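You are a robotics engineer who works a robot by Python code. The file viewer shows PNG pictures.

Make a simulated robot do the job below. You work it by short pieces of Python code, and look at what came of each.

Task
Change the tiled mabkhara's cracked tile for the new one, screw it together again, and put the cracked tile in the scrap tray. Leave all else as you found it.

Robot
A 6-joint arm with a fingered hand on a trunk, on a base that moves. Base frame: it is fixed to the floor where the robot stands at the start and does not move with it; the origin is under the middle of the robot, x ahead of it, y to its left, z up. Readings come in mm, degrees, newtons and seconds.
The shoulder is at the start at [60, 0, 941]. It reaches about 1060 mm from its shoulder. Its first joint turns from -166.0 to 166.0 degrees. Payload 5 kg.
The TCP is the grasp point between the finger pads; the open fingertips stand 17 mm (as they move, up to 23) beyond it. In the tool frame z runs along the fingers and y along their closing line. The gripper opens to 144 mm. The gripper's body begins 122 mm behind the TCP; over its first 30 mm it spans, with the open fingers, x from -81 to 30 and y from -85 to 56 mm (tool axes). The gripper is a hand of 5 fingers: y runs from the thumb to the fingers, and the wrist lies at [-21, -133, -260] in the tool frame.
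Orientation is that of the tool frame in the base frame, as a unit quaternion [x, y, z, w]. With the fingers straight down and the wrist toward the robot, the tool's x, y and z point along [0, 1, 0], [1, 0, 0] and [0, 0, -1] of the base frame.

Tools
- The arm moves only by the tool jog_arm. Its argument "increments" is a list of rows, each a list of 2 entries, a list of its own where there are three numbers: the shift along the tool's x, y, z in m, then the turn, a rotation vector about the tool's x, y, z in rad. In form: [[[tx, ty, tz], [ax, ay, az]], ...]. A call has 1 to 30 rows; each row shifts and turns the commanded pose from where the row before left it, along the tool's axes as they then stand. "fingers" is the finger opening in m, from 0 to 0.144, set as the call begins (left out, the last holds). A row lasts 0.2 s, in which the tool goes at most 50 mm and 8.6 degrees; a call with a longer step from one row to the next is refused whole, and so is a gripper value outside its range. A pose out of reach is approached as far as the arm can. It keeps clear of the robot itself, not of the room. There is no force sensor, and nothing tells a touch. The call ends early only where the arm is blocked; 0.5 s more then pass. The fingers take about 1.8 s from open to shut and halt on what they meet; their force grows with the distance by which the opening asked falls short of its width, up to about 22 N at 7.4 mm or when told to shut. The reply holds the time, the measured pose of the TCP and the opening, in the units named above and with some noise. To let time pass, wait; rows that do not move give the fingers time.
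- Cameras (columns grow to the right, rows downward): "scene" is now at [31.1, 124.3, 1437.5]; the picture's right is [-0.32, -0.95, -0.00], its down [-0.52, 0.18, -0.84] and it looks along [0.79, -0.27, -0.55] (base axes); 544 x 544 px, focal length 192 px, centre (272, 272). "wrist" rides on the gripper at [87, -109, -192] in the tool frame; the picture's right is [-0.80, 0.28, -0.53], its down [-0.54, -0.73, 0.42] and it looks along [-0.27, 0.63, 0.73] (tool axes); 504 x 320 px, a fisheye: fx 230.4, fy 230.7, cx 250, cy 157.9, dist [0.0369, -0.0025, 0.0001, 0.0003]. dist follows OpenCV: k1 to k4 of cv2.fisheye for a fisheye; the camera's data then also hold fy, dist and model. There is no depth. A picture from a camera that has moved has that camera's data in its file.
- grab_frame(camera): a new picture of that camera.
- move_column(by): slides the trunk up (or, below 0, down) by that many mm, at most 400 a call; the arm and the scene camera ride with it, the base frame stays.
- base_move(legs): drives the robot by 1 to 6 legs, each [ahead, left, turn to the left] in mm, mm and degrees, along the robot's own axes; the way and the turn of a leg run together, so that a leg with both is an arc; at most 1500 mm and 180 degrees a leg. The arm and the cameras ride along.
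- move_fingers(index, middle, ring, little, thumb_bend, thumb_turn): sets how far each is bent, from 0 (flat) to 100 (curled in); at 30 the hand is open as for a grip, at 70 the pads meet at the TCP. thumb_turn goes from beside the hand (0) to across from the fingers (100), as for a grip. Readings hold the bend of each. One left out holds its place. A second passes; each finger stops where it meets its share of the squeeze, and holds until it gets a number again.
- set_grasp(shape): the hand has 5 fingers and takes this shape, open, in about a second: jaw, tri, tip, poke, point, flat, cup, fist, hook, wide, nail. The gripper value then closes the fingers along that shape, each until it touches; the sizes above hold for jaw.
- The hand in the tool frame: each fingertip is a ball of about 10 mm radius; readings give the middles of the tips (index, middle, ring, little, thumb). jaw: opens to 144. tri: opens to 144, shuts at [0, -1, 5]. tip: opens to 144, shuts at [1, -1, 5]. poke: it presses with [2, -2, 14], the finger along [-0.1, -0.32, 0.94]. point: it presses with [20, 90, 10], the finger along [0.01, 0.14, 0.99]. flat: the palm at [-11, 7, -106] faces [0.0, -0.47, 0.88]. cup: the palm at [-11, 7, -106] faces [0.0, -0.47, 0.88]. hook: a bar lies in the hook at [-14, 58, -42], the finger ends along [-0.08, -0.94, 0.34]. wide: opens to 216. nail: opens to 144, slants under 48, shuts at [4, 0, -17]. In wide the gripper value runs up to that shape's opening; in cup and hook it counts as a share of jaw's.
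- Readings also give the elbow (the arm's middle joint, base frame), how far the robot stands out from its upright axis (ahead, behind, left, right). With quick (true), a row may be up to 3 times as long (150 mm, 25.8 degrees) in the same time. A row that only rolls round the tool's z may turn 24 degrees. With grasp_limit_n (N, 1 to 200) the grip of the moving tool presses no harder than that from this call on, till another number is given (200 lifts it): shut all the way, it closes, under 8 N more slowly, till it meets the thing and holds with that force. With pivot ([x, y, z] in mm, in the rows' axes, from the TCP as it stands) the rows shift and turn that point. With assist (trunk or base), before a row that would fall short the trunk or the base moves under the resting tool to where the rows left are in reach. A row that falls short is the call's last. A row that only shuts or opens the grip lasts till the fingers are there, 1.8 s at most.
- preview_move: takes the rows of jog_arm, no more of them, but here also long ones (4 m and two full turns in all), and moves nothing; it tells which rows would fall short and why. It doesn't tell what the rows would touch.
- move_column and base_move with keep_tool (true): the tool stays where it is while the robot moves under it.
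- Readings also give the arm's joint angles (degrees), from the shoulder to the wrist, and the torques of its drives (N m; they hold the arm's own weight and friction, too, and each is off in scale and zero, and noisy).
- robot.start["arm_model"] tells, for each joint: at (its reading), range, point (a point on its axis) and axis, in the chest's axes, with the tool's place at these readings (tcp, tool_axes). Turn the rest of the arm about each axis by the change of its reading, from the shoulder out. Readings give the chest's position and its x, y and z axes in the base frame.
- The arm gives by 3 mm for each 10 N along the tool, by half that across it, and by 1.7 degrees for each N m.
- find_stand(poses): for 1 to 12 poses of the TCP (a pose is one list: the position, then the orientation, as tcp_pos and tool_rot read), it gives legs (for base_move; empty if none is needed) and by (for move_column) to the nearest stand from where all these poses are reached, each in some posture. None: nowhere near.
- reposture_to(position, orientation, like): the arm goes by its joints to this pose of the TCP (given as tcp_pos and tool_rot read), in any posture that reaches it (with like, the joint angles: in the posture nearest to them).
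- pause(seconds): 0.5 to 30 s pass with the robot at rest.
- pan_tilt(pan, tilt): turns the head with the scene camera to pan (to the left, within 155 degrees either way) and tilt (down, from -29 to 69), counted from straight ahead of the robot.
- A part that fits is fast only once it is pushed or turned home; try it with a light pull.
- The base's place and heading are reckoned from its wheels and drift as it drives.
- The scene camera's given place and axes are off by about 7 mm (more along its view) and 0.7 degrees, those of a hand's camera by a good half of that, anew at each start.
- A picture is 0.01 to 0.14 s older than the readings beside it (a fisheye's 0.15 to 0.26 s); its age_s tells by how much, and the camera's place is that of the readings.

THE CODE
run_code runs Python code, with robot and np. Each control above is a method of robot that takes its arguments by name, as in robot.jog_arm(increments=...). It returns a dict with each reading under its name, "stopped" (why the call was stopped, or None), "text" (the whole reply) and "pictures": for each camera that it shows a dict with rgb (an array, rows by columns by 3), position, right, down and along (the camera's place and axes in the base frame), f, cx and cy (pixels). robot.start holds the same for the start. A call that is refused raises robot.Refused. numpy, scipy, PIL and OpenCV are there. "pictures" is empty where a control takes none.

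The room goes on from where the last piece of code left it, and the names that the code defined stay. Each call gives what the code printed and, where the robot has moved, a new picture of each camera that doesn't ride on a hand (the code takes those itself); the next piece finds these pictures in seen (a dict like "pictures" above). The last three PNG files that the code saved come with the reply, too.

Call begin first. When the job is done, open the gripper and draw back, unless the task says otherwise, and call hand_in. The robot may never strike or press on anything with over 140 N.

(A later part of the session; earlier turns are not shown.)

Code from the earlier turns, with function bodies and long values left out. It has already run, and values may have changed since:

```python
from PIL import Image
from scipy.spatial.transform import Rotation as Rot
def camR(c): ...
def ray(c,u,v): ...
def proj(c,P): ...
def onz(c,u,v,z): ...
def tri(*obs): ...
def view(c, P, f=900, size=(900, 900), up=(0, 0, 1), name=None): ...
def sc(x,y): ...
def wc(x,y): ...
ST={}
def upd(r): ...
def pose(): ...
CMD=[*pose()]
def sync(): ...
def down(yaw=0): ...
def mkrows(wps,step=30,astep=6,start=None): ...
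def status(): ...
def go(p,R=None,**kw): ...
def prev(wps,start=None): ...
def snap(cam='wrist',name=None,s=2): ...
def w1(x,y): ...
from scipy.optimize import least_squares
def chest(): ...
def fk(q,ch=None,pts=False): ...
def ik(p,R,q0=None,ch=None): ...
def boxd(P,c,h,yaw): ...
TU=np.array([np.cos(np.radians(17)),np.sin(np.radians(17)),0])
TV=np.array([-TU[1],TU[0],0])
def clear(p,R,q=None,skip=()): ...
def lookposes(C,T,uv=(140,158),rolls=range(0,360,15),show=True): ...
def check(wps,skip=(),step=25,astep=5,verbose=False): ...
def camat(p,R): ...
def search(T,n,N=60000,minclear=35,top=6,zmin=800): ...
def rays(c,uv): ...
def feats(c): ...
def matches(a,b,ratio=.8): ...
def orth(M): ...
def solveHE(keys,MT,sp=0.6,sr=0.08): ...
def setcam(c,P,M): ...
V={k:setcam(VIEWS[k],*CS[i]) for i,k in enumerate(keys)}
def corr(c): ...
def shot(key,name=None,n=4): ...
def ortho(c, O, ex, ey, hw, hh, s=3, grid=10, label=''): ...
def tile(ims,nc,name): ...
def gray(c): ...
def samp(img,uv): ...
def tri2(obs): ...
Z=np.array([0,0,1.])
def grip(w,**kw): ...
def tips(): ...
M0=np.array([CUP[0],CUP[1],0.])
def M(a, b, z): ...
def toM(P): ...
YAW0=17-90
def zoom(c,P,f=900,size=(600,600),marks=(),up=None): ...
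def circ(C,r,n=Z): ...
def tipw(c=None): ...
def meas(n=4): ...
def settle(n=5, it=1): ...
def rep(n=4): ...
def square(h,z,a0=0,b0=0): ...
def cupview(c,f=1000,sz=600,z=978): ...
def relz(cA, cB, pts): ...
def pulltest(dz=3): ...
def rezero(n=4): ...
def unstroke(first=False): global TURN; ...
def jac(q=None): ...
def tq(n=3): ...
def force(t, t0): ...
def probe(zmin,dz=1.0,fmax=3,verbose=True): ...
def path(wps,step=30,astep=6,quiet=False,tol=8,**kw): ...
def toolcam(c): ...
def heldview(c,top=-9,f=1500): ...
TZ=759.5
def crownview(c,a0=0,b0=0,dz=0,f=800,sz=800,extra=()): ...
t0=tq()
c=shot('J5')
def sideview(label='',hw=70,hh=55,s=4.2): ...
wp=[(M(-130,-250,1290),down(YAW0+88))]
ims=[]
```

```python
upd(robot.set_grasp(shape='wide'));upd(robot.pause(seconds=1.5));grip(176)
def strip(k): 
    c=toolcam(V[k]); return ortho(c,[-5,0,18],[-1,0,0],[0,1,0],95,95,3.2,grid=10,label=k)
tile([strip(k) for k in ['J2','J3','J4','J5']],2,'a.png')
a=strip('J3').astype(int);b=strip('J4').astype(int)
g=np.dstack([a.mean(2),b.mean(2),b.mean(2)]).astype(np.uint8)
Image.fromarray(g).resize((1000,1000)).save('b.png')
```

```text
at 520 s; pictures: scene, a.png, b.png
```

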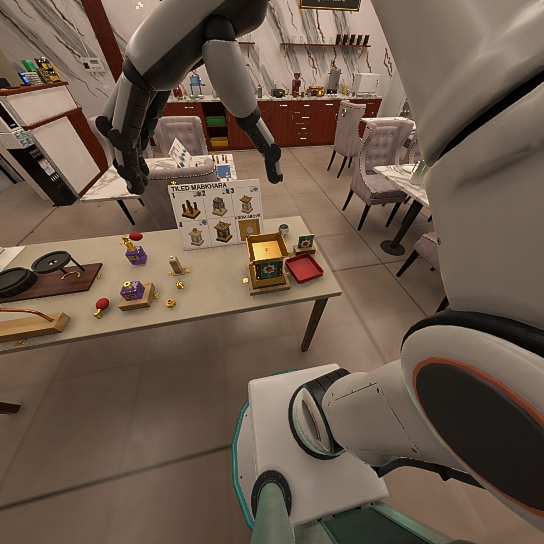

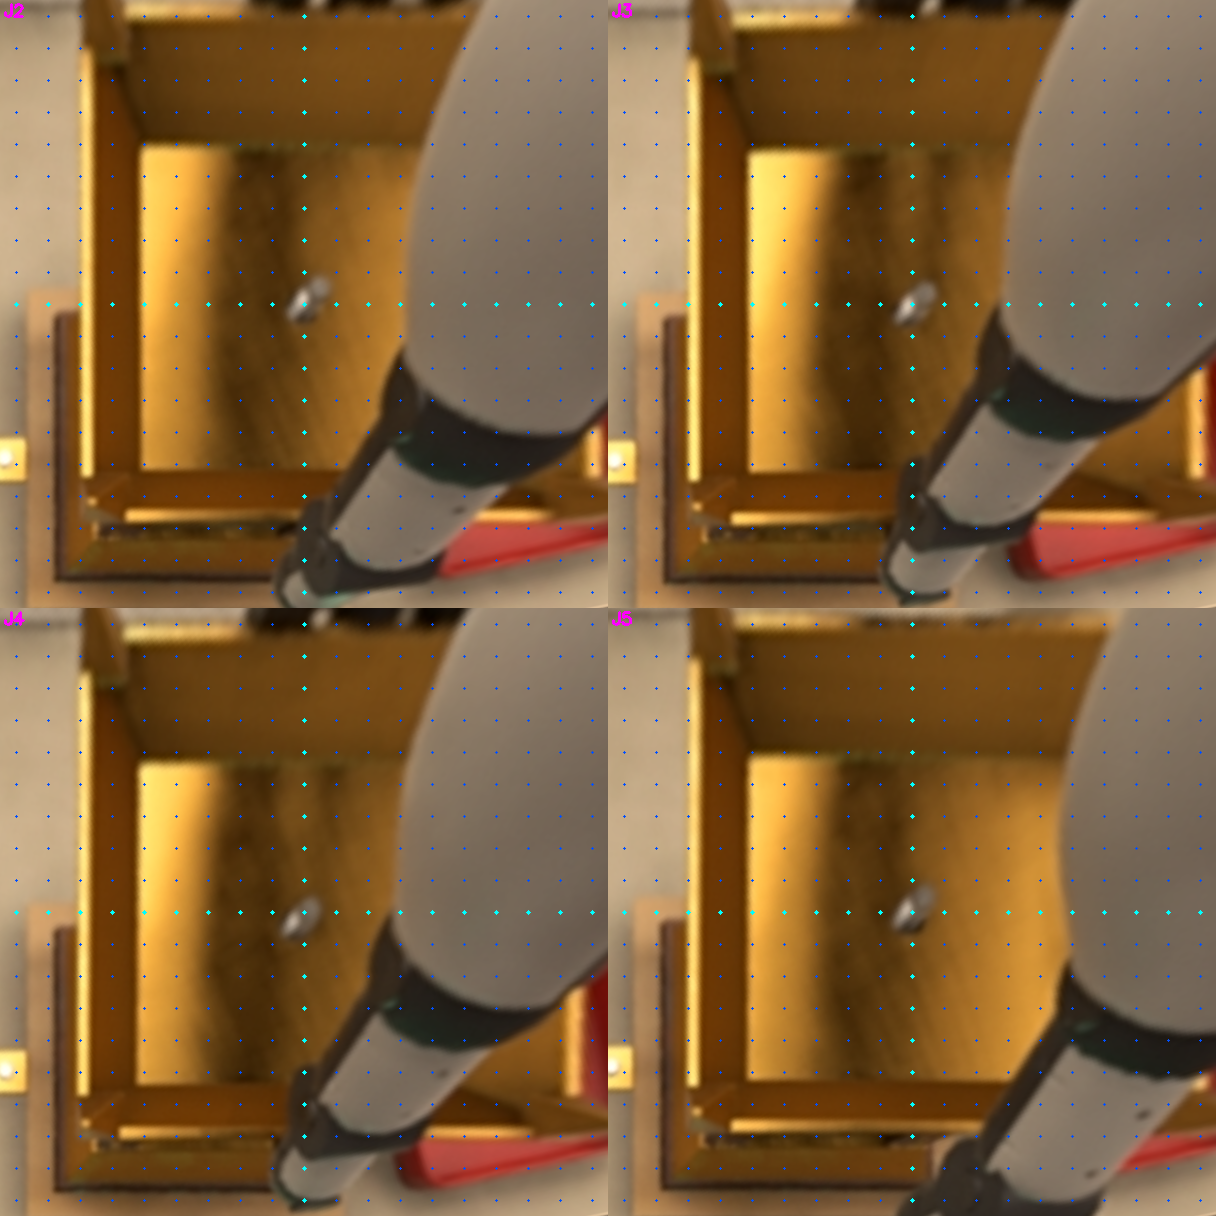

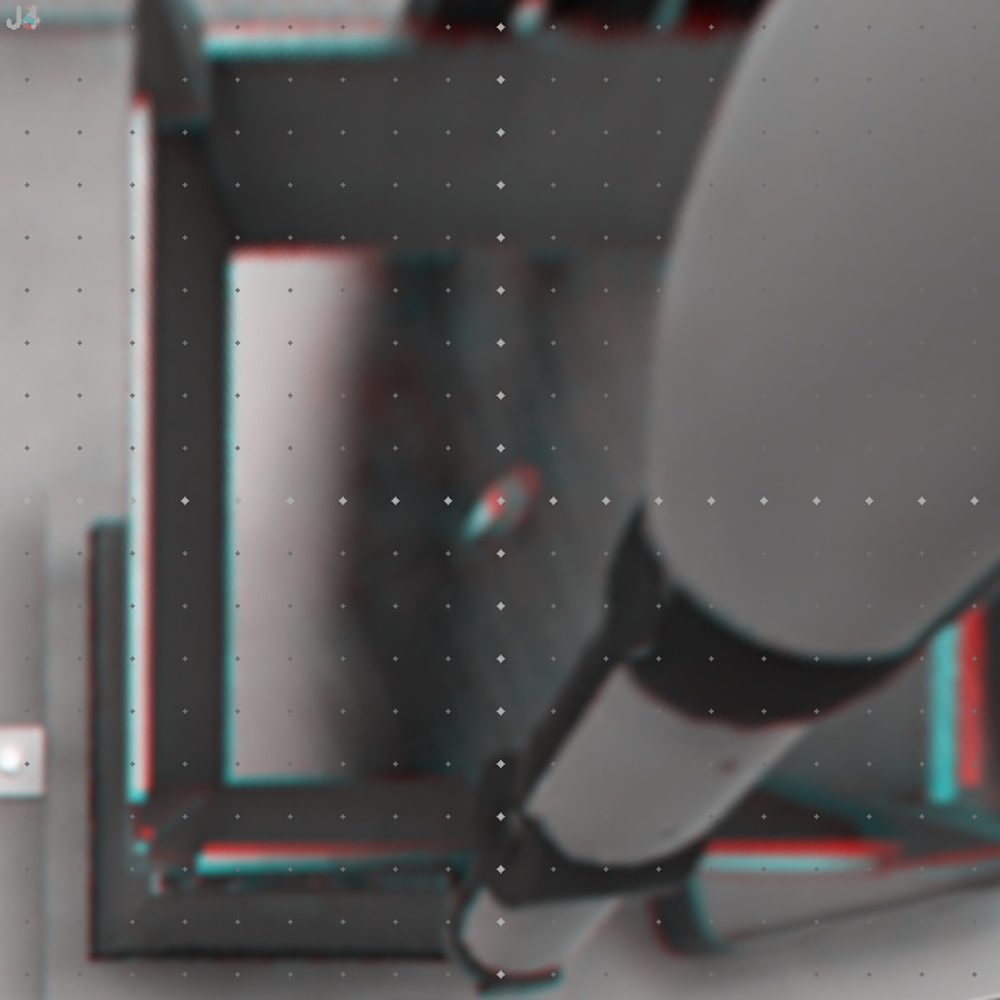

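```python
def tiltR(al,yaw=0):
    return down(YAW0+yaw)*Rot.from_euler('x',al,degrees=True)
R45=tiltR(45);print(R45.as_matrix().T@np.stack([-TU,-TV,Z],1))
def crownpose(a,b,dz,R): # TCP for a crown whose axis is at a,b, dz over its seat
    return M(a,b+63.2,936+dz)-R.apply([0,0,5])
q=ik(M(0,0,1040),down(YAW0),[-5,-10,0,110,-16,50,-5])[0]
for a,b,dz in [(0,0,80),(0,0,0),(0,0,40),(-225,0,40),(-225,0,-150),(-215,-20,-150)]:
    p=crownpose(a,b,dz,R45);q,e=ik(p,R45,q);print(a,b,dz,q.round(),round(e,1),clear(p,R45,q,skip=('mab','table')))
```

```text
[[-1.    0.    0.  ]
 [ 0.    0.71 -0.71]
 [-0.   -0.71 -0.71]]
0 0 80 [ -3.  49.   0.  24. -65. 154. -63.] 0.0 (108, 'tile')
0 0 0 [ -3.  42.   0.  48. -41. 121. -39.] 0.0 (77, 'tile')
0 0 40 [ -3.  44.   0.  39. -48. 133. -47.] 0.0 (85, 'tile')
-225 0 40 [-21.  59.   0.  12. -61. 152. -42.] 15.0 (31, 'perf')
-225 0 -150 [-21.  54.   0.  47. -29. 103. -12.] 0.0 (31, 'perf')
-215 -20 -150 [-21.  49.   0.  57. -27.  98. -10.] 0.0 (41, 'perf')
at 520 s; pictures: none, as the robot has not moved
```

```python
cp,cR=chest()
for h in (100,160,220):
    ch=(cp+Z*h,cR);print('trunk',h)
    q=ik(M(0,0,1040),down(YAW0),[-5,-10,0,110,-16,50,-5],ch)[0]
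    for a,b,dz in [(0,0,80),(0,0,0),(0,0,40),(-215,-20,40),(-215,-20,-150)]:
        p=crownpose(a,b,dz,R45);q,e=ik(p,R45,q,ch);print(a,b,dz,q.round(),round(e,1))
    for p in [M(0,-45,912),M(214,132,852),M(178,15,800),M(145,285,806),M(0,0,968)]:
        q,e=ik(p,down(YAW0),[-5,10,0,100,-16,50,-5],ch);print('   ',toM(p),q.round(),round(e,1))
Image.fromarray(ortho(V['C0'],M(-250,40,TZ),-TU,-TV,250,200,2,grid=50)).save('a.png')
```

```text
trunk 100
0 0 80 [ -3.  41.   0.  51. -39. 117. -37.] 0.0
0 0 0 [ -3.  42.   0.  61. -31. 102. -29.] 0.0
0 0 40 [ -3.  41.   0.  57. -35. 109. -33.] 0.0
-215 -20 40 [-21.  47.   0.  48. -35. 114. -17.] 0.0
-215 -20 -150 [-21.  55.   0.  61. -22.  85.  -6.] 0.0
    [  0. -45. 912.] [ -5.  -7.   0. 135. -15.  17.   9.] 0.0
    [214. 132. 852.] [ 19.  28.   0. 100.  30.  24. -56.] 0.0
    [178.  15. 800.] [  20.   18.    0.  124.   78.   14. -101.] 0.0
    [145. 285. 806.] [  9.  52.   0.  67.   7.  29. -28.] 0.0
    [  0.   0. 968.] [ -5.  -5.   0. 124. -13.  27.   1.] 0.0
trunk 160
0 0 80 [ -3.  42.   0.  59. -33. 105. -31.] 0.0
0 0 0 [ -3.  45.   0.  66. -27.  93. -26.] 0.0
0 0 40 [ -3.  43.   0.  63. -30.  99. -28.] 0.0
-215 -20 40 [-21.  48.   0.  55. -29. 103. -12.] 0.0
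-215 -20 -150 [-21.  60.   0.  61. -19.  79.  -4.] 0.0
    [  0. -45. 912.] [ -5.   0.   0. 138. -32.   6.  32.] 0.0
    [214. 132. 852.] [ 19.  34.   0. 101.  46.  18. -70.] 0.0
    [178.  15. 800.] [  20.   27.    0.  124.  111.   16. -137.] 0.0
    [145. 285. 806.] [  9.  57.   0.  67.  11.  24. -30.] 0.0
    [  0.   0. 968.] [ -5.   0.   0. 128. -13.  17.   8.] 0.0
trunk 220
0 0 80 [ -3.  44.   0.  64. -29.  96. -27.] 0.0
0 0 0 [ -3.  48.   0.  68. -24.  85. -22.] 0.0
0 0 40 [ -3.  46.   0.  67. -26.  90. -24.] 0.0
-215 -20 40 [-21.  50.   0.  59. -25.  94.  -9.] 0.0
-215 -20 -150 [-21.  66.   0.  59. -17.  74.  -2.] 0.0
    [  0. -45. 912.] [ -6.   9.   0. 140.  26.  -7. -19.] 0.0
    [214. 132. 852.] [ 19.  40.   0. 100.  68.  15. -91.] 0.0
    [178.  15. 800.] [ 20.  35.   0. 122. -39. -21.  31.] 0.0
    [145. 285. 806.] [  9.  63.   0.  65.  17.  19. -34.] 0.0
    [  0.   0. 968.] [ -5.   7.   0. 131. -26.   7.  26.] 0.0
at 520 s; pictures: a.png
```

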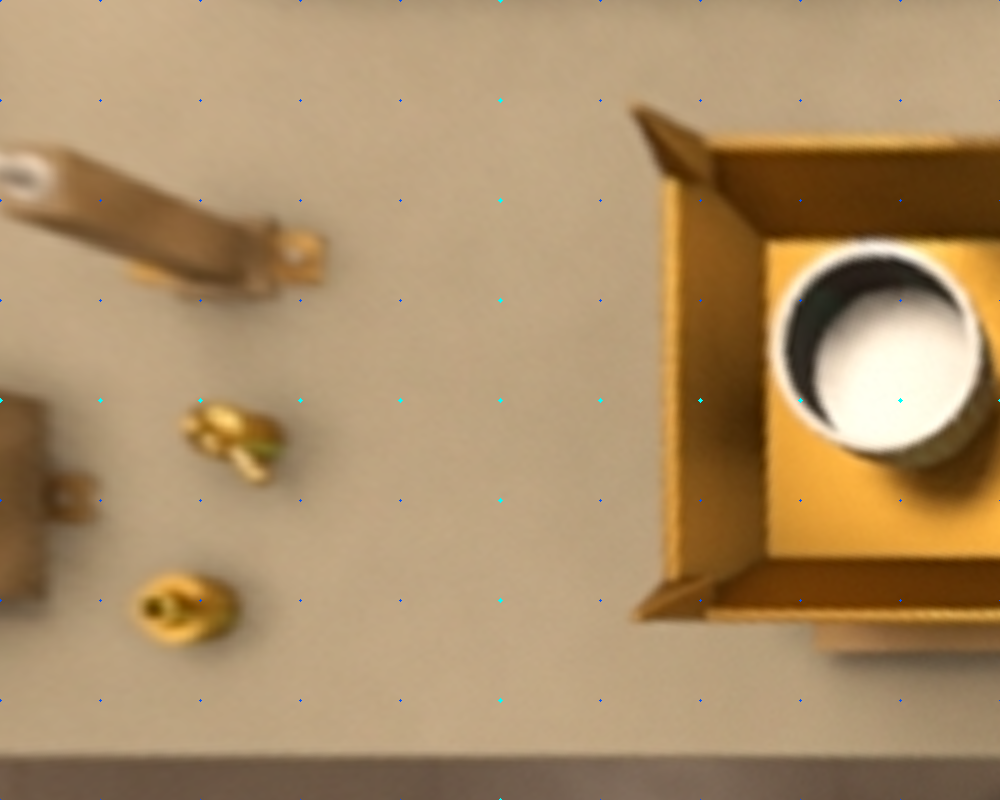

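```python
upd(robot.set_grasp(shape='tri'));grip(24,grasp_limit_n=200)
wp=[(M(-100,-150,1150),down(YAW0+20)),(M(0,20,1080),down(YAW0))]
check(wp);path(wp)
r=upd(robot.move_column(by=90,keep_tool=True));print(r['stopped'],r['chest position']);status()
p0=crownpose(0,0,0,R45);zt=R45.apply([0,0,1])
wp=[(p0-zt*80,R45)]
check(wp,skip=('mab',));path(wp);go(p0-zt*35,step=10);rep(1)
c=shot('K0')
def crownwire(a0=0,b0=0,dz=0): return [square(70.4,945.3+dz,a0,b0),square(50.7,922+dz,a0,b0),M(a0,b0,922+dz)]
Image.fromarray(zoom(c,M(0,10,930),1200,(1000,1000),crownwire()+list(tipw()[[0,1,4]]))).save('a.png')
```

```text
worst (99, 'mab', array([ 713.,  -61., 1080.])) max dq 7.6 end q [ -5.  -7.   0.  96. -20.  63. -12.]
t 527.9 tcp [ 712.8  -61.1 1077.3] err [ 0.13 -0.22 -2.7 ] rot err [ 0.47 -0.05  0.36] w 24.6 J [-4.6, -6.8, 0.0, 96.3, -19.2, 63.2, -13.1] stop None
None [492.3, 496.4, 1027.3]
t 529.9 tcp [ 711.   -59.9 1078.6] err [-1.67  0.98 -1.4 ] rot err [ 0.13 -0.1  -0.09] w 24.6 J [-4.8, -7.1, 0.0, 108.8, -16.0, 48.3, -6.9] stop None
unreach [ 742.87 -159.67  996.1 ] 2.8419384862084494 [ -3.12  64.93   0.    11.74 -56.73 144.16 -54.88]
worst (80, 'sign', array([ 743., -160.,  996.])) max dq 27.6 end q [ -3.  65.   0.  12. -57. 144. -55.]
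t 532.3 tcp [ 743.5 -158.4  995.9] err [ 0.63  1.27 -0.2 ] rot err [-0.47 -0.45  0.15] w 24.6 J [-3.2, 59.8, 0.0, 21.4, -49.4, 134.5, -47.8] stop None
t 534.2 tcp [ 732.5 -126.3  963.9] err [-1.07  2.94 -0.38] rot err [-0.47 -0.45  0.15] w 24.6 J [-3.2, 45.5, 0.0, 50.8, -35.4, 110.8, -33.9] stop None
M [  0.16  88.36 963.9 ] err(a,b,z) [ 0.16 -3.13 -0.38] rot [-0.47 -0.45  0.15] w 24.6 tips [[11.6, 22.4, 6.5], [-13.1, 22.0, 4.7], [-0.2, -22.8, 3.9]] tq [-1.38, -35.5, 1.93, -15.9, 0.19, 0.15, 0.0]
at 535 s; pictures: scene, a.png
```

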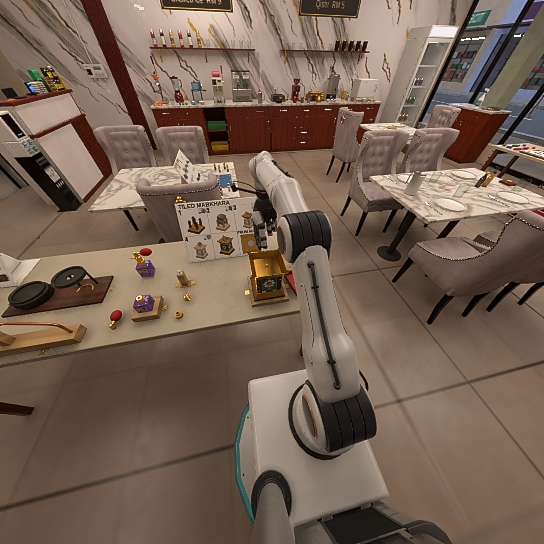

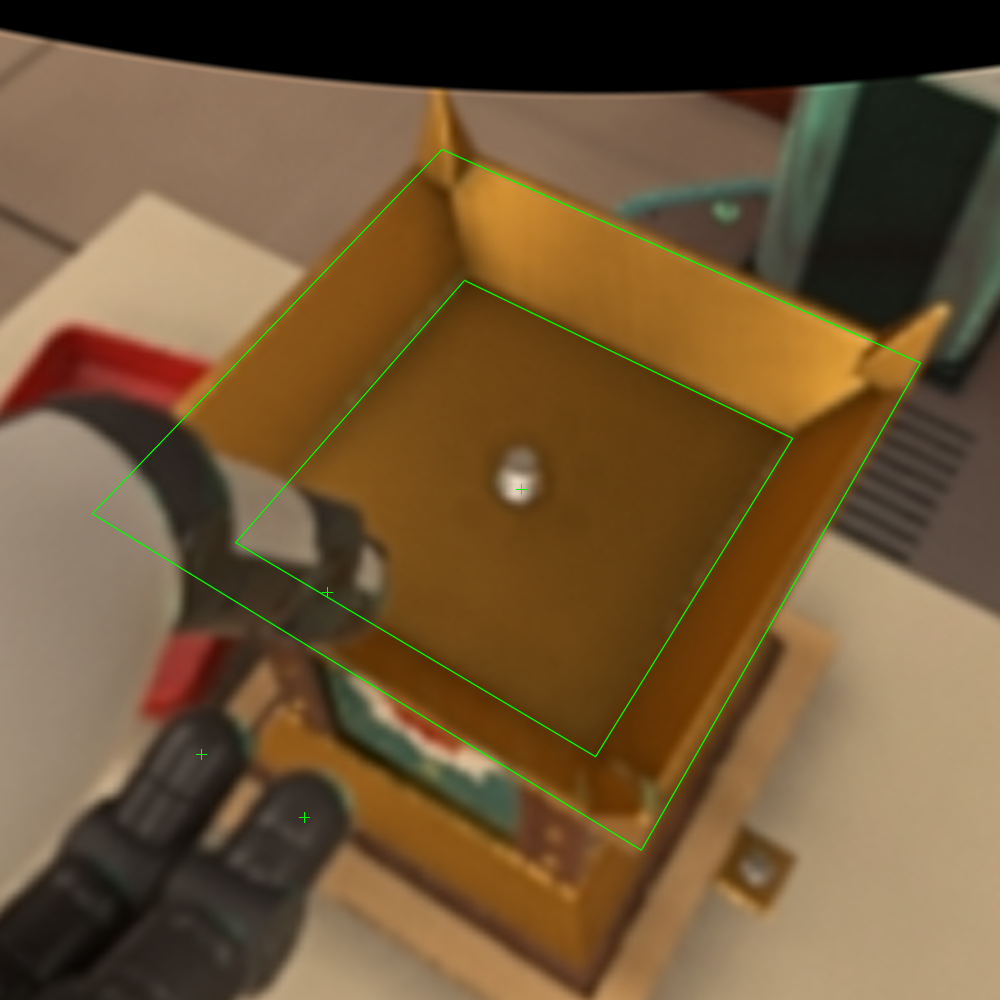

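```python
sync();go(p0-zt*30+M(0,-1,0)-M0,R45,quiet=True);t0=tq()
p0c=p0+M(0,-1,0)-M0
for d in (20,10,0):
    go(p0c-zt*d,step=5,quiet=True);print(d,toM(ST['tcp_pos']),force(tq(1),t0))
t0=tq();cA=shot('K1');rep(1)
grip(0,grasp_limit_n=200);upd(robot.pause(seconds=1));rep(1);print(force(tq(),t0))
cB=shot('K2');CROWN_IN=(CMD[0].copy(),CMD[1])
tile([zoom(c,M(0,15,930),900,(750,750),crownwire()+list(tipw()[[0,1,4]])) for c in (cA,cB)],2,'a.png')
```

```text
20 [  1.03  80.25 954.1 ] [-0.03 -0.21  0.77]
10 [ -0.69  72.93 946.5 ] [ 0.15 -0.61  1.8 ]
0 [ -0.14  66.17 939.6 ] [ 0.4  -1.37  2.11]
M [  0.16  65.77 939.4 ] err(a,b,z) [ 0.16  0.04 -0.14] rot [0.07 0.14 0.12] w 24.6 tips [[11.6, 22.4, 6.5], [-13.1, 22.0, 4.7], [-0.2, -22.8, 3.9]] tq [-1.27, -34.65, 1.97, -15.66, 0.17, 0.15, 0.03]
M [ -0.01  65.92 939.1 ] err(a,b,z) [-0.01  0.19 -0.44] rot [-0.22  0.04 -0.05] w 0.1 tips [[13.0, 6.8, 6.6], [-13.3, 8.0, 3.8], [0.9, -9.9, 3.3]] tq [-1.0, -34.95, 1.87, -15.87, 0.01, 0.16, -0.09]
[-0.61  0.41 -0.95]
at 549 s; pictures: scene, a.png
```

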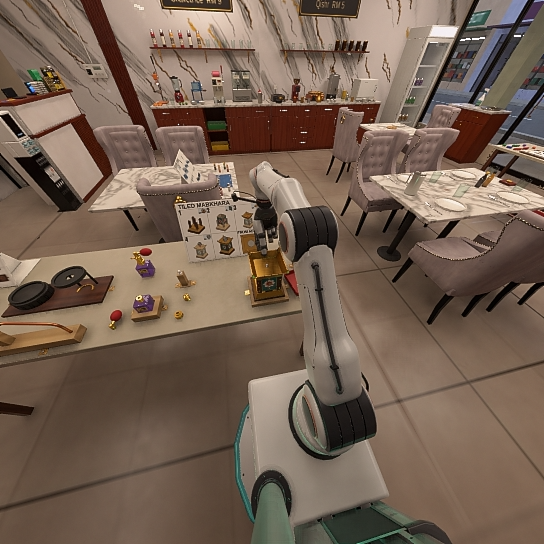

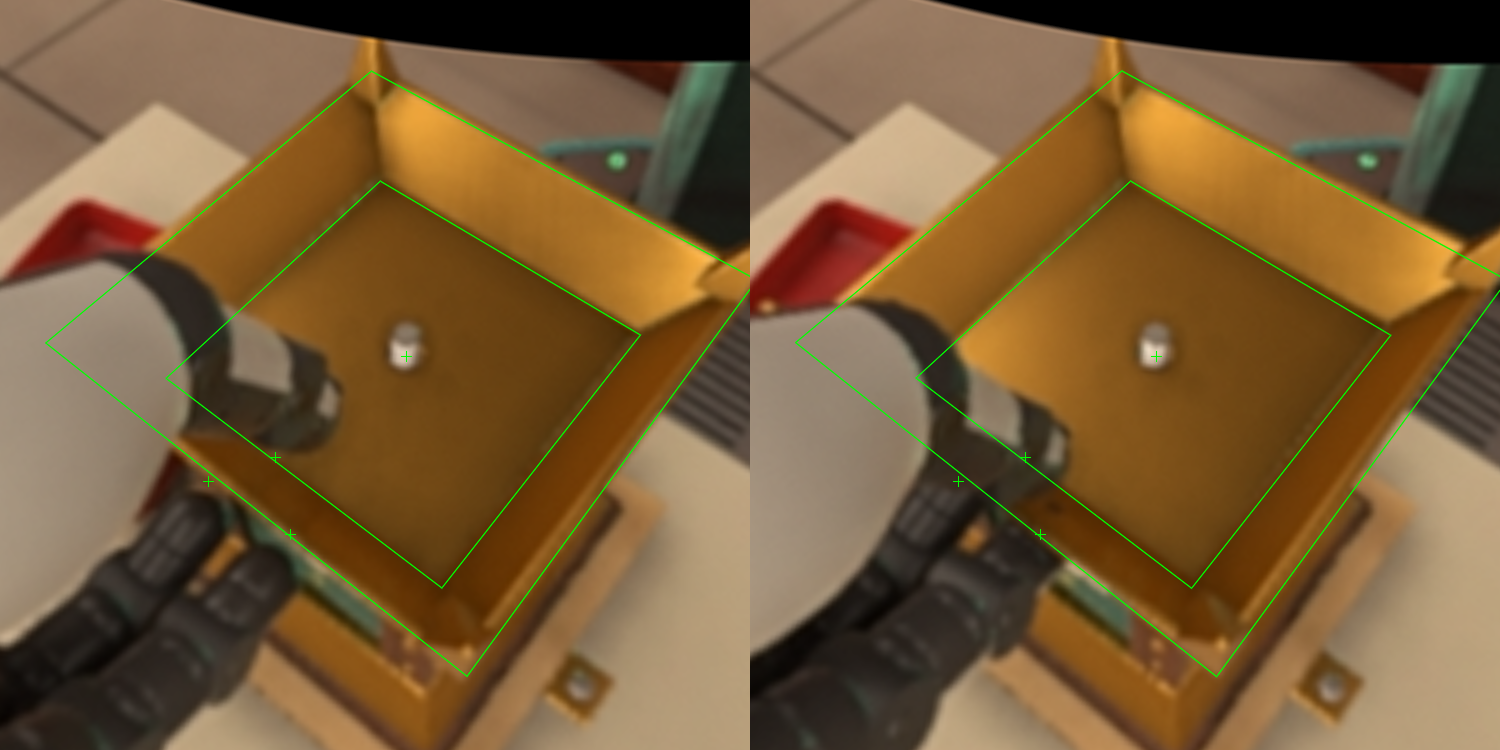

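```python
ims=[]
for dz in (3,4,6,12):
    go(CMD[0]+Z*dz,step=2,quiet=True);F=force(tq(2),t0);c=shot('K3');h=CMD[0][2]-CROWN_IN[0][2]
    print(round(h,1),toM(ST['tcp_pos']),F)
    ims.append(zoom(c,M(0,15,920),750,(650,650),crownwire(0,0,h)))
    if F[2]<-9: break
tile(ims,2,'a.png')
S6=snap('scene');Image.fromarray(zoom(S6,M(0,0,900),2500,(900,900))).save('b.png')
```

```text
3.0 [ -0.44  65.53 942.9 ] [-0.98  0.37 -1.2 ]
7.0 [ -1.52  66.8  946.2 ] [-0.73 -0.83 -2.02]
13.0 [ -0.26  65.79 950.1 ] [-0.47 -2.35 -2.25]
25.0 [ -0.94  66.63 963.1 ] [ 0.16  0.23 -1.71]
at 559 s; pictures: scene, a.png, b.png
```

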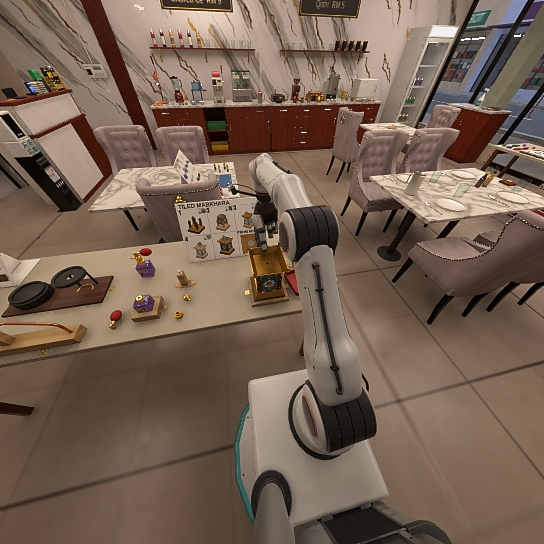

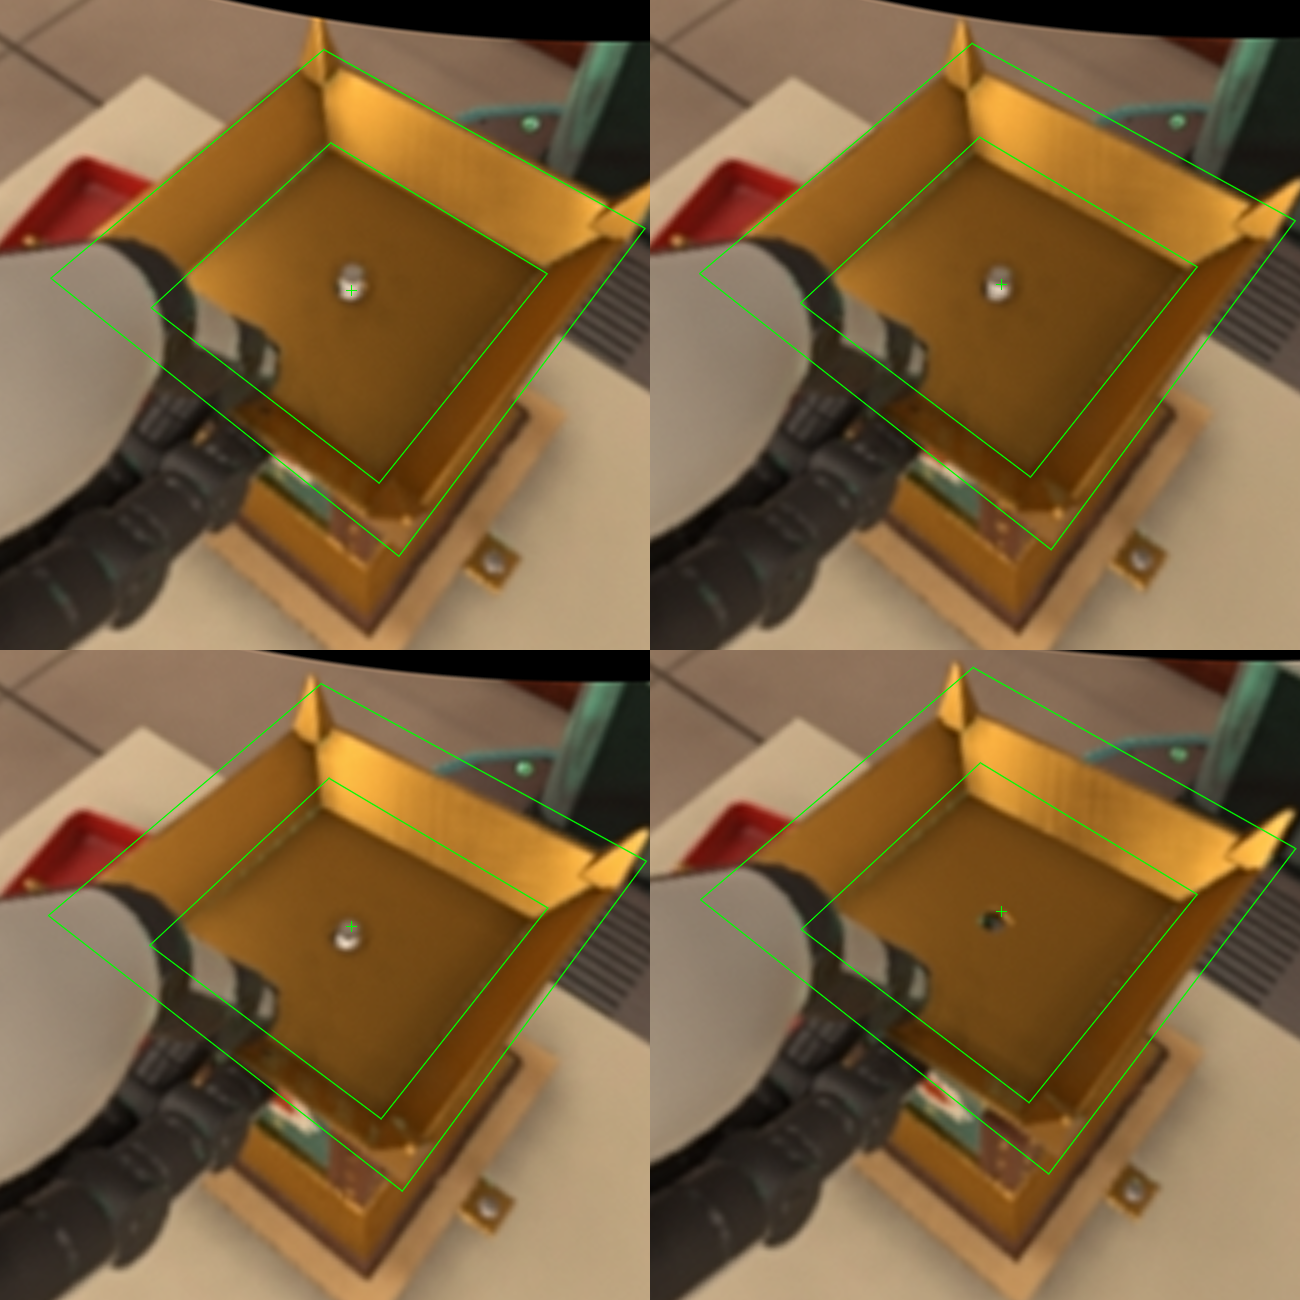

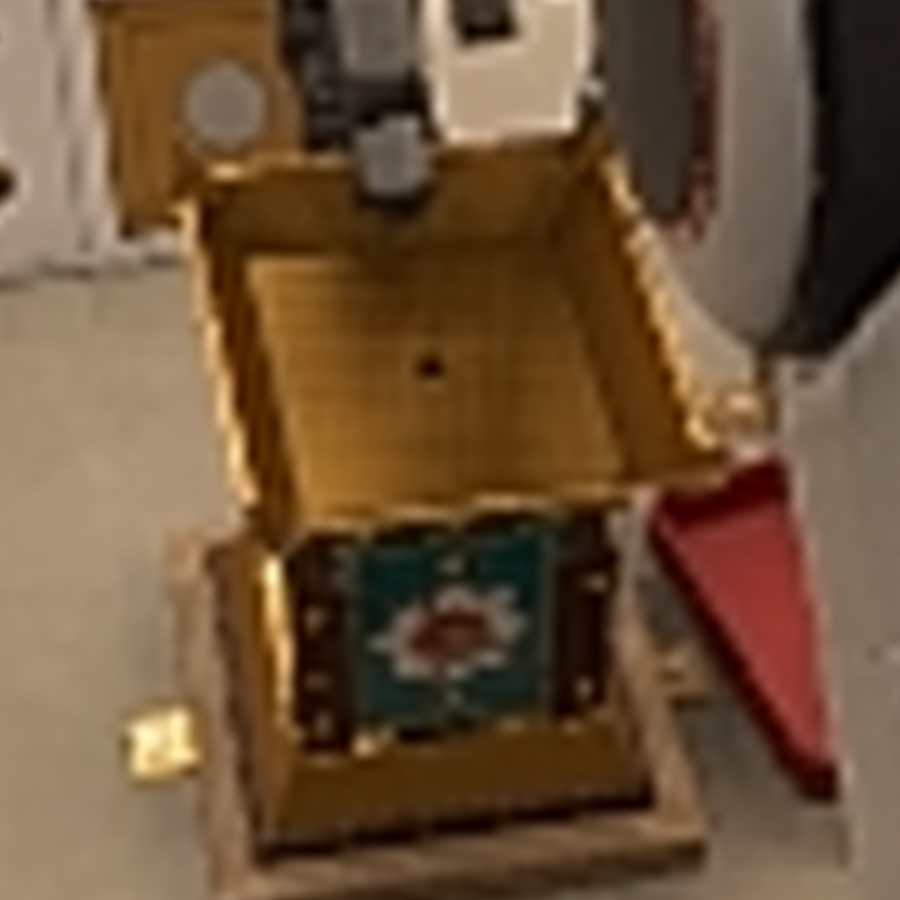

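```python
go(CMD[0]+Z*25,step=4,quiet=True);c=shot('K4');print(force(tq(),t0))
upd(robot.pause(seconds=3));c2=shot('K5')
def tv(k,f=1100,P=(0,-50,45),size=(1000,900)):
    return view(toolcam(V[k]),P,f,size,up=(0,-1,0))
for k,n in (('K1','a.png'),('K5','b.png')): Image.fromarray(tv(k)['rgb']).save(n)
d=np.abs(c['rgb'].astype(int)-c2['rgb']).mean(2);print(d.max(),d.mean())
```

```text
[-0.02  0.48 -1.97]
74.66666666666667 5.199084408068782
at 567 s; pictures: scene, a.png, b.png
```

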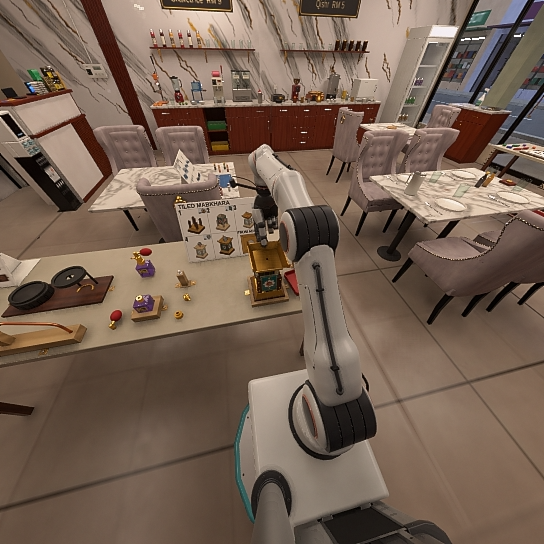

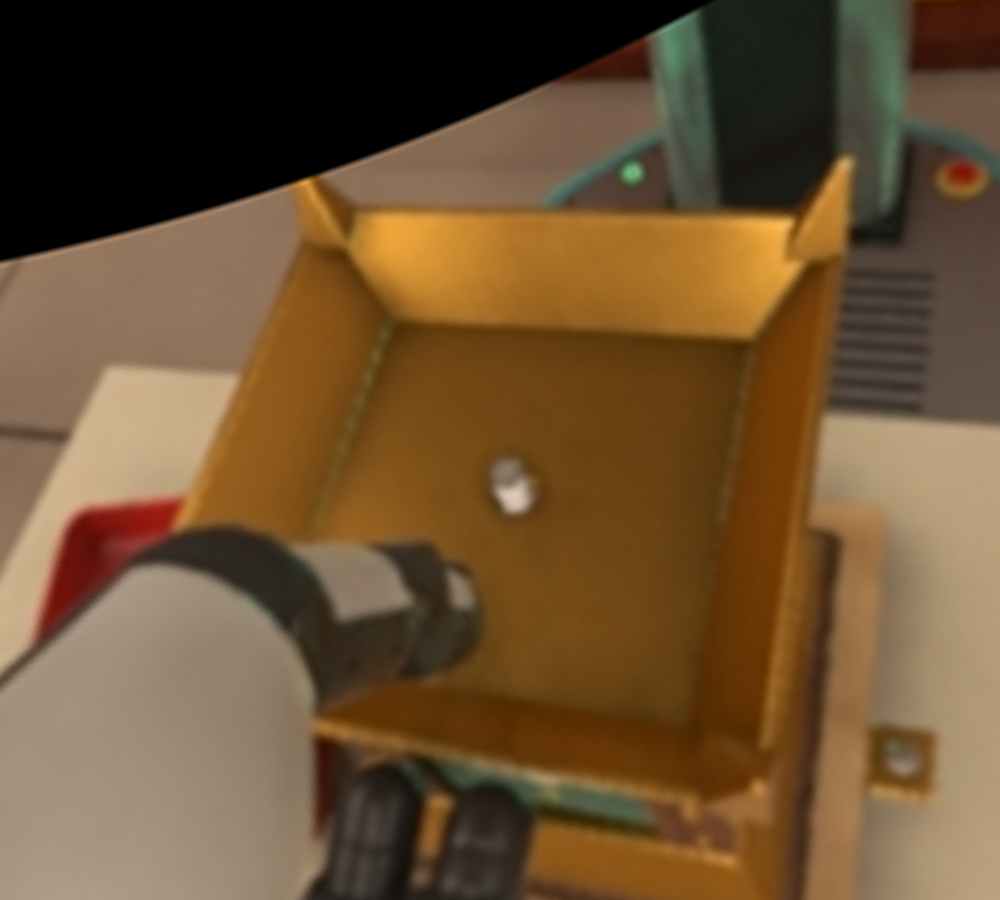

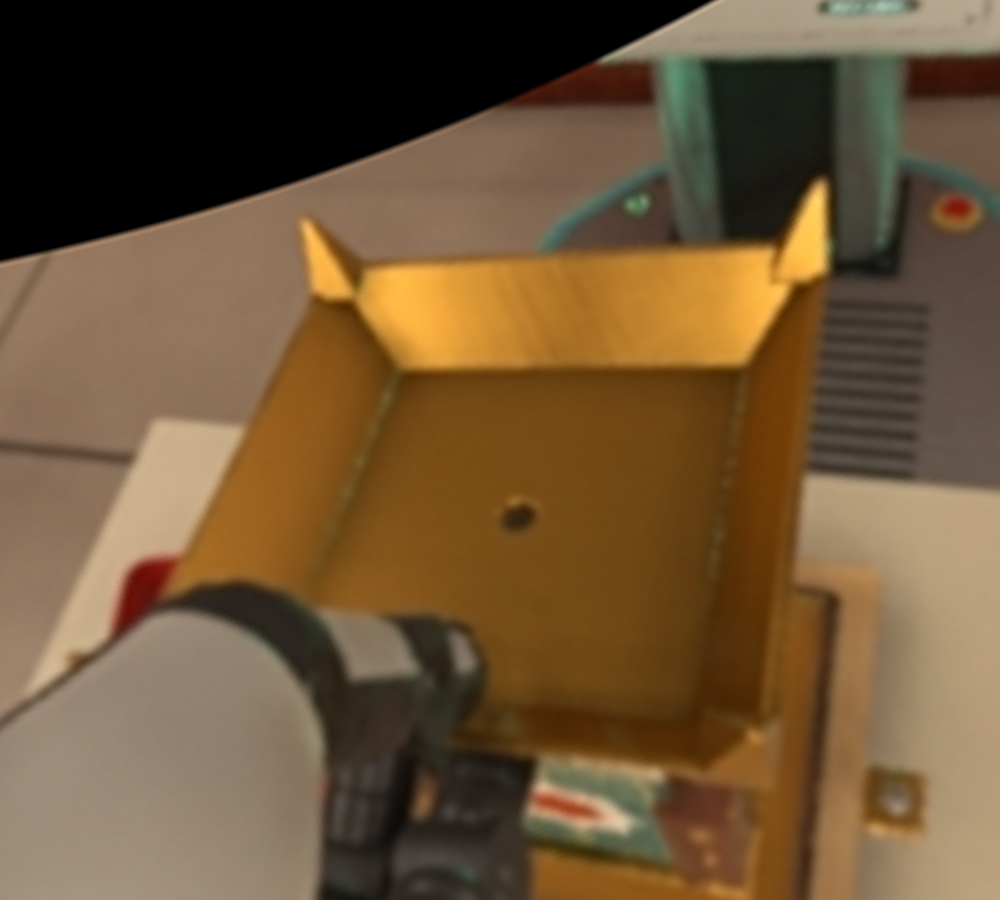

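```python
MB=np.stack([-TU,-TV,Z],1)   # columns: a,b,z in base frame
CP={'fNR':(50.7,-50.7,0),'fNL':(-50.7,-50.7,0),'fFL':(-50.7,50.7,0),'fFR':(50.7,50.7,0),'sNL':(-72,-72,40),'sNR':(72,-72,40),'sFL':(-72,72,40),'sFR':(72,72,40),'h':(0,0,0)}
def fitpose(v,picks,model,p0,R0):
    X=np.array([model[k] for k in picks],float);uv=np.array(list(picks.values()),float)
    def f(x): return (proj(v,(Rot.from_rotvec(x[3:])*R0).apply(X)+p0+x[:3])-uv).ravel()
    s=least_squares(f,np.zeros(6),x_scale=[1,1,1,.01,.01,.01])
    return p0+s.x[:3],Rot.from_rotvec(s.x[3:])*R0,s.fun
RM=Rot.from_matrix(MB)
def crown_in_tool(k,picks):
    p,R=CROWN_IN;pt,Rt,e=fitpose(tv(k),picks,CP,R.inv().apply(M(0,0,922)-p),R.inv()*RM)
    print(k,'res',np.abs(e).max().round(1),'at grip pose: centre',toM(R.apply(pt)+p),'rot(a,b,z)',np.degrees((RM.inv()*R*Rt).as_rotvec()))
    return pt,Rt
k1=crown_in_tool('K1',dict(fNR=(394,321),fNL=(752,340),fFL=(690,728),sNL=(848,157),sNR=(305,175),sFL=(757,787),h=(514,491)))
k5=crown_in_tool('K5',dict(fNR=(399,372),fNL=(747,366),fFL=(697,715),sNL=(822,178),sNR=(303,216),sFL=(750,736),h=(518,516)))
```

```text
K1 res 5.4 at grip pose: centre [  1.05  -2.22 921.19] rot(a,b,z) [ 0.35  2.01 -0.73]
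K5 res 9.5 at grip pose: centre [  1.84   0.31 915.79] rot(a,b,z) [7.28 5.2  1.64]
at 567 s; pictures: none, as the robot has not moved
```

```python
R52=tiltR(52);PARK=(-220,-15);DZT=TZ-910
wp=[(crownpose(0,PARK[1],50,R45),R45),(crownpose(*PARK,50,R45),R45),(crownpose(*PARK,-60,R45),R45),(crownpose(*PARK,DZT+45,R52),R52)]
check(wp,skip=('mab','table'),verbose=True);prev(wp)
```

```text
[721.95 -91.23 989.54] [ -3.  38.   0.  60. -35. 109. -33.] (89, 'tile')
[932.33 -26.91 989.54] [-22.  49.   0.  42. -38. 120. -20.] (39, 'perf')
[932.33 -26.91 879.54] [-22.  50.   0.  55. -28.  99. -10.] (36, 'perf')
[932.45 -27.3  833.58] [-21.  61.   0.  44. -30. 108. -16.] (36, 'perf')
worst (36, 'perf', array([932., -27., 968.])) max dq 6.0 end q [-21.  61.   0.  44. -30. 108. -16.]
every row is in reach
fingertips at the last pose, as now bent (base frame): [[946.0, -24.0, 823.0], [921.0, -33.0, 823.0], [919.0, -104.0, 896.0], [904.0, -114.0, 901.0], [931.0, -18.0, 839.0]]
at 567 s; pictures: scene
```

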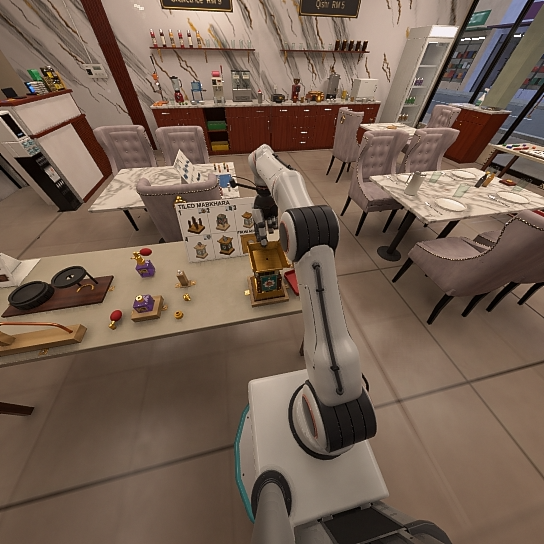

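```python
path(wp[:2],step=10,astep=1.5);c=shot('L0')
path(wp[2:],step=10,astep=1);c=shot('L1');rep(1)
Image.fromarray(tv('L1')['rgb']).save('a.png')
Image.fromarray(zoom(V['L0'],M(0,0,880),1100,(900,900))).save('b.png')
```

```text
t 572.0 tcp [935.1 -28.7 989.8] err [ 2.77 -1.79  0.26] rot err [-0.07  0.08  0.21] w 0.0 J [-21.8, 49.4, 0.0, 40.7, -38.2, 120.1, -20.2] stop None
t 576.6 tcp [935.  -27.9 832.5] err [ 2.55 -0.6  -1.08] rot err [0.19 0.04 0.03] w 0.0 J [-20.7, 61.5, 0.0, 43.2, -29.9, 108.9, -16.0] stop None
M [-222.14   53.53  832.9 ] err(a,b,z) [-2.14  1.39 -0.68] rot [0.19 0.04 0.03] w 0.0 tips [[14.4, 7.6, 5.5], [-12.9, 9.9, 5.2], [0.8, -10.2, 3.4]] tq [-1.4, -40.23, 1.88, -15.69, 0.58, 0.87, -0.01]
at 578 s; pictures: scene, a.png, b.png
```

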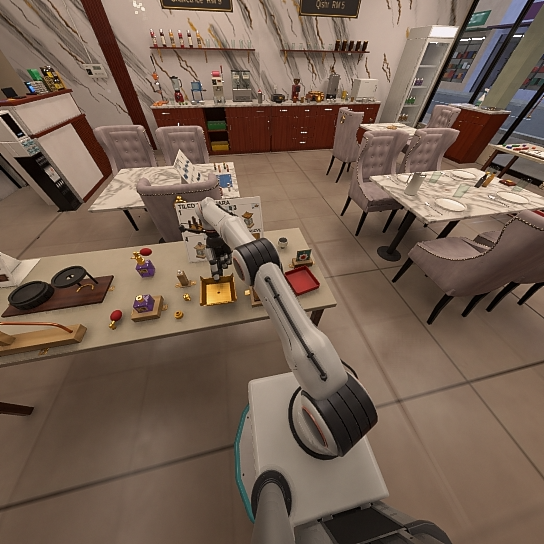

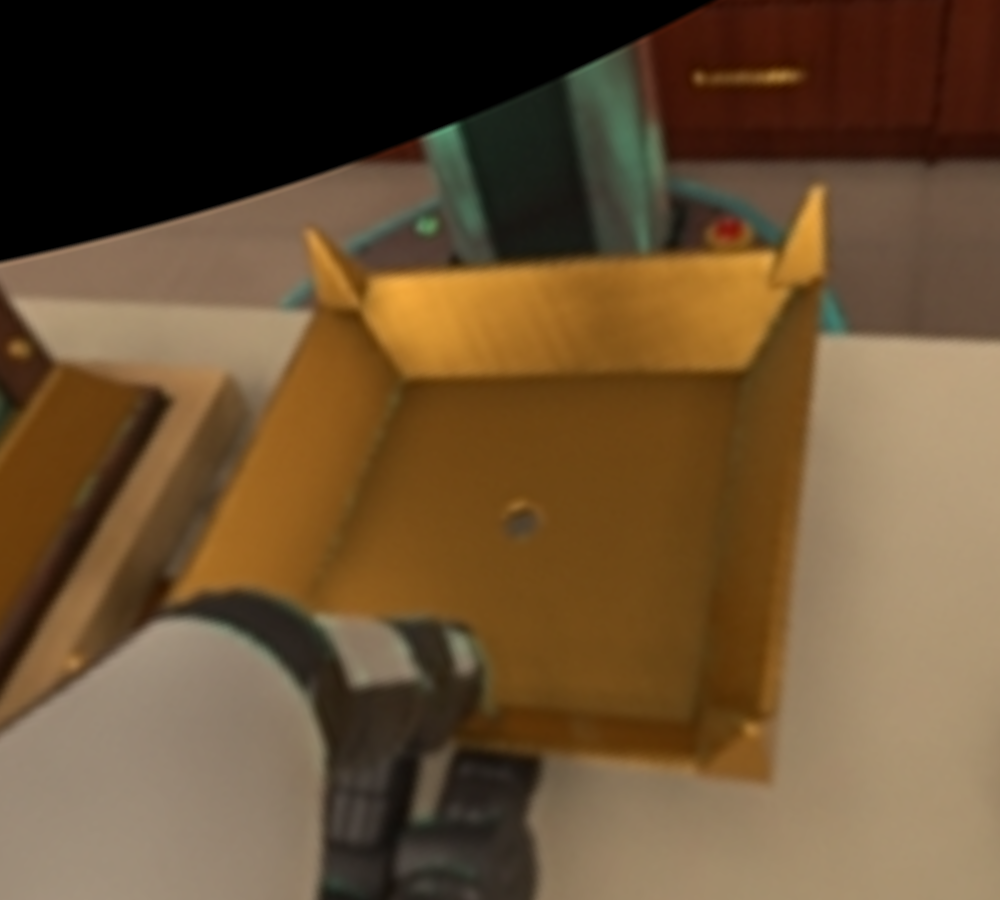

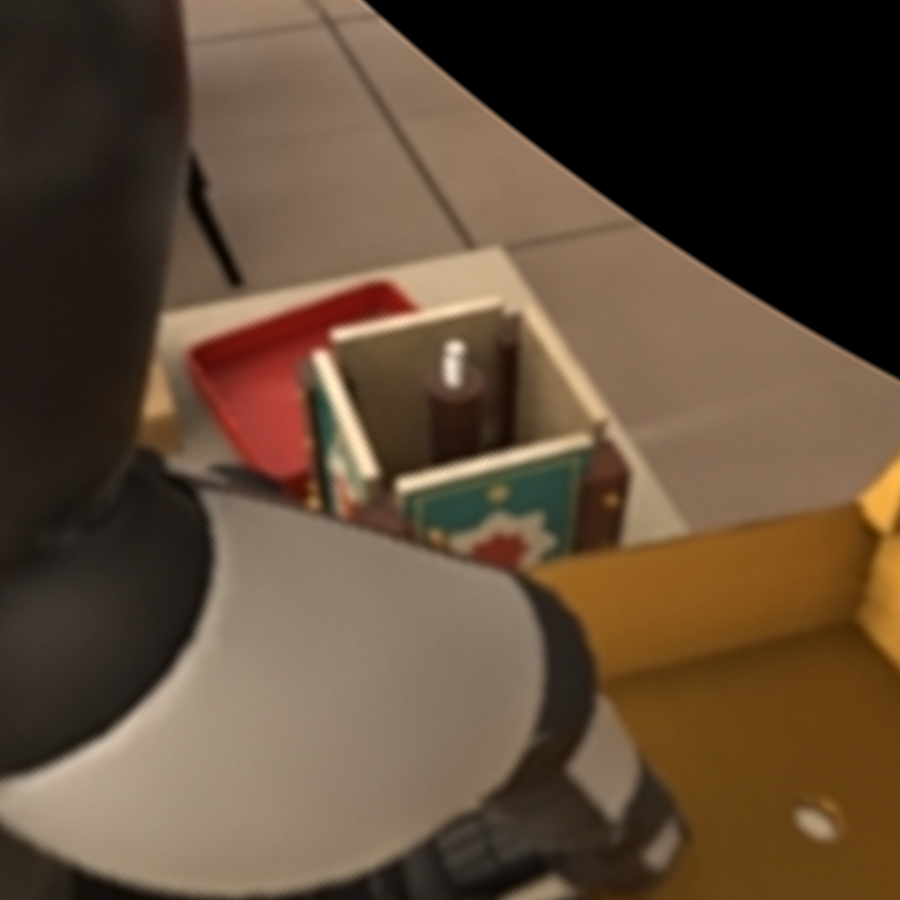

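```python
R49=tiltR(49)
go(crownpose(*PARK,DZT+18,R49),R49,step=5,astep=1,quiet=True)
print(probe(crownpose(*PARK,DZT-5,R49)[2],1.5,5.0))
c=shot('L2');Image.fromarray(tv('L2')['rgb']).save('a.png');print(crownpose(*PARK,DZT,R49))
```

```text
803.8 [-220.7    53.09  802.5 ] [ 0.08 -0.32  0.41]
802.3 [-220.87   53.56  800.9 ] [-0.06  0.07  0.11]
800.8 [-220.61   53.38  799.7 ] [-0.31  0.3  -0.29]
799.3 [-220.36   54.55  798.  ] [-0.1   0.18 -0.2 ]
797.8 [-220.42   54.36  797.  ] [-0.67  0.57 -0.52]
796.3 [-221.4    54.24  795.  ] [0.04 0.06 0.27]
794.8 [-220.     52.66  794.3 ] [ 0.12 -0.26  0.29]
793.3 [-219.89   52.32  791.7 ] [-0.46  0.37  0.49]
791.8 [-219.89   53.68  790.4 ] [-0.26  0.1   1.08]
790.3 [-219.96   53.8   790.  ] [ 0.4  -0.67  5.67]
(True, array([ -1.36, -39.77, -15.6 ,   0.48,   0.71,  -0.01]))
[932.4  -27.14 788.78]
at 592 s; pictures: scene, a.png
```

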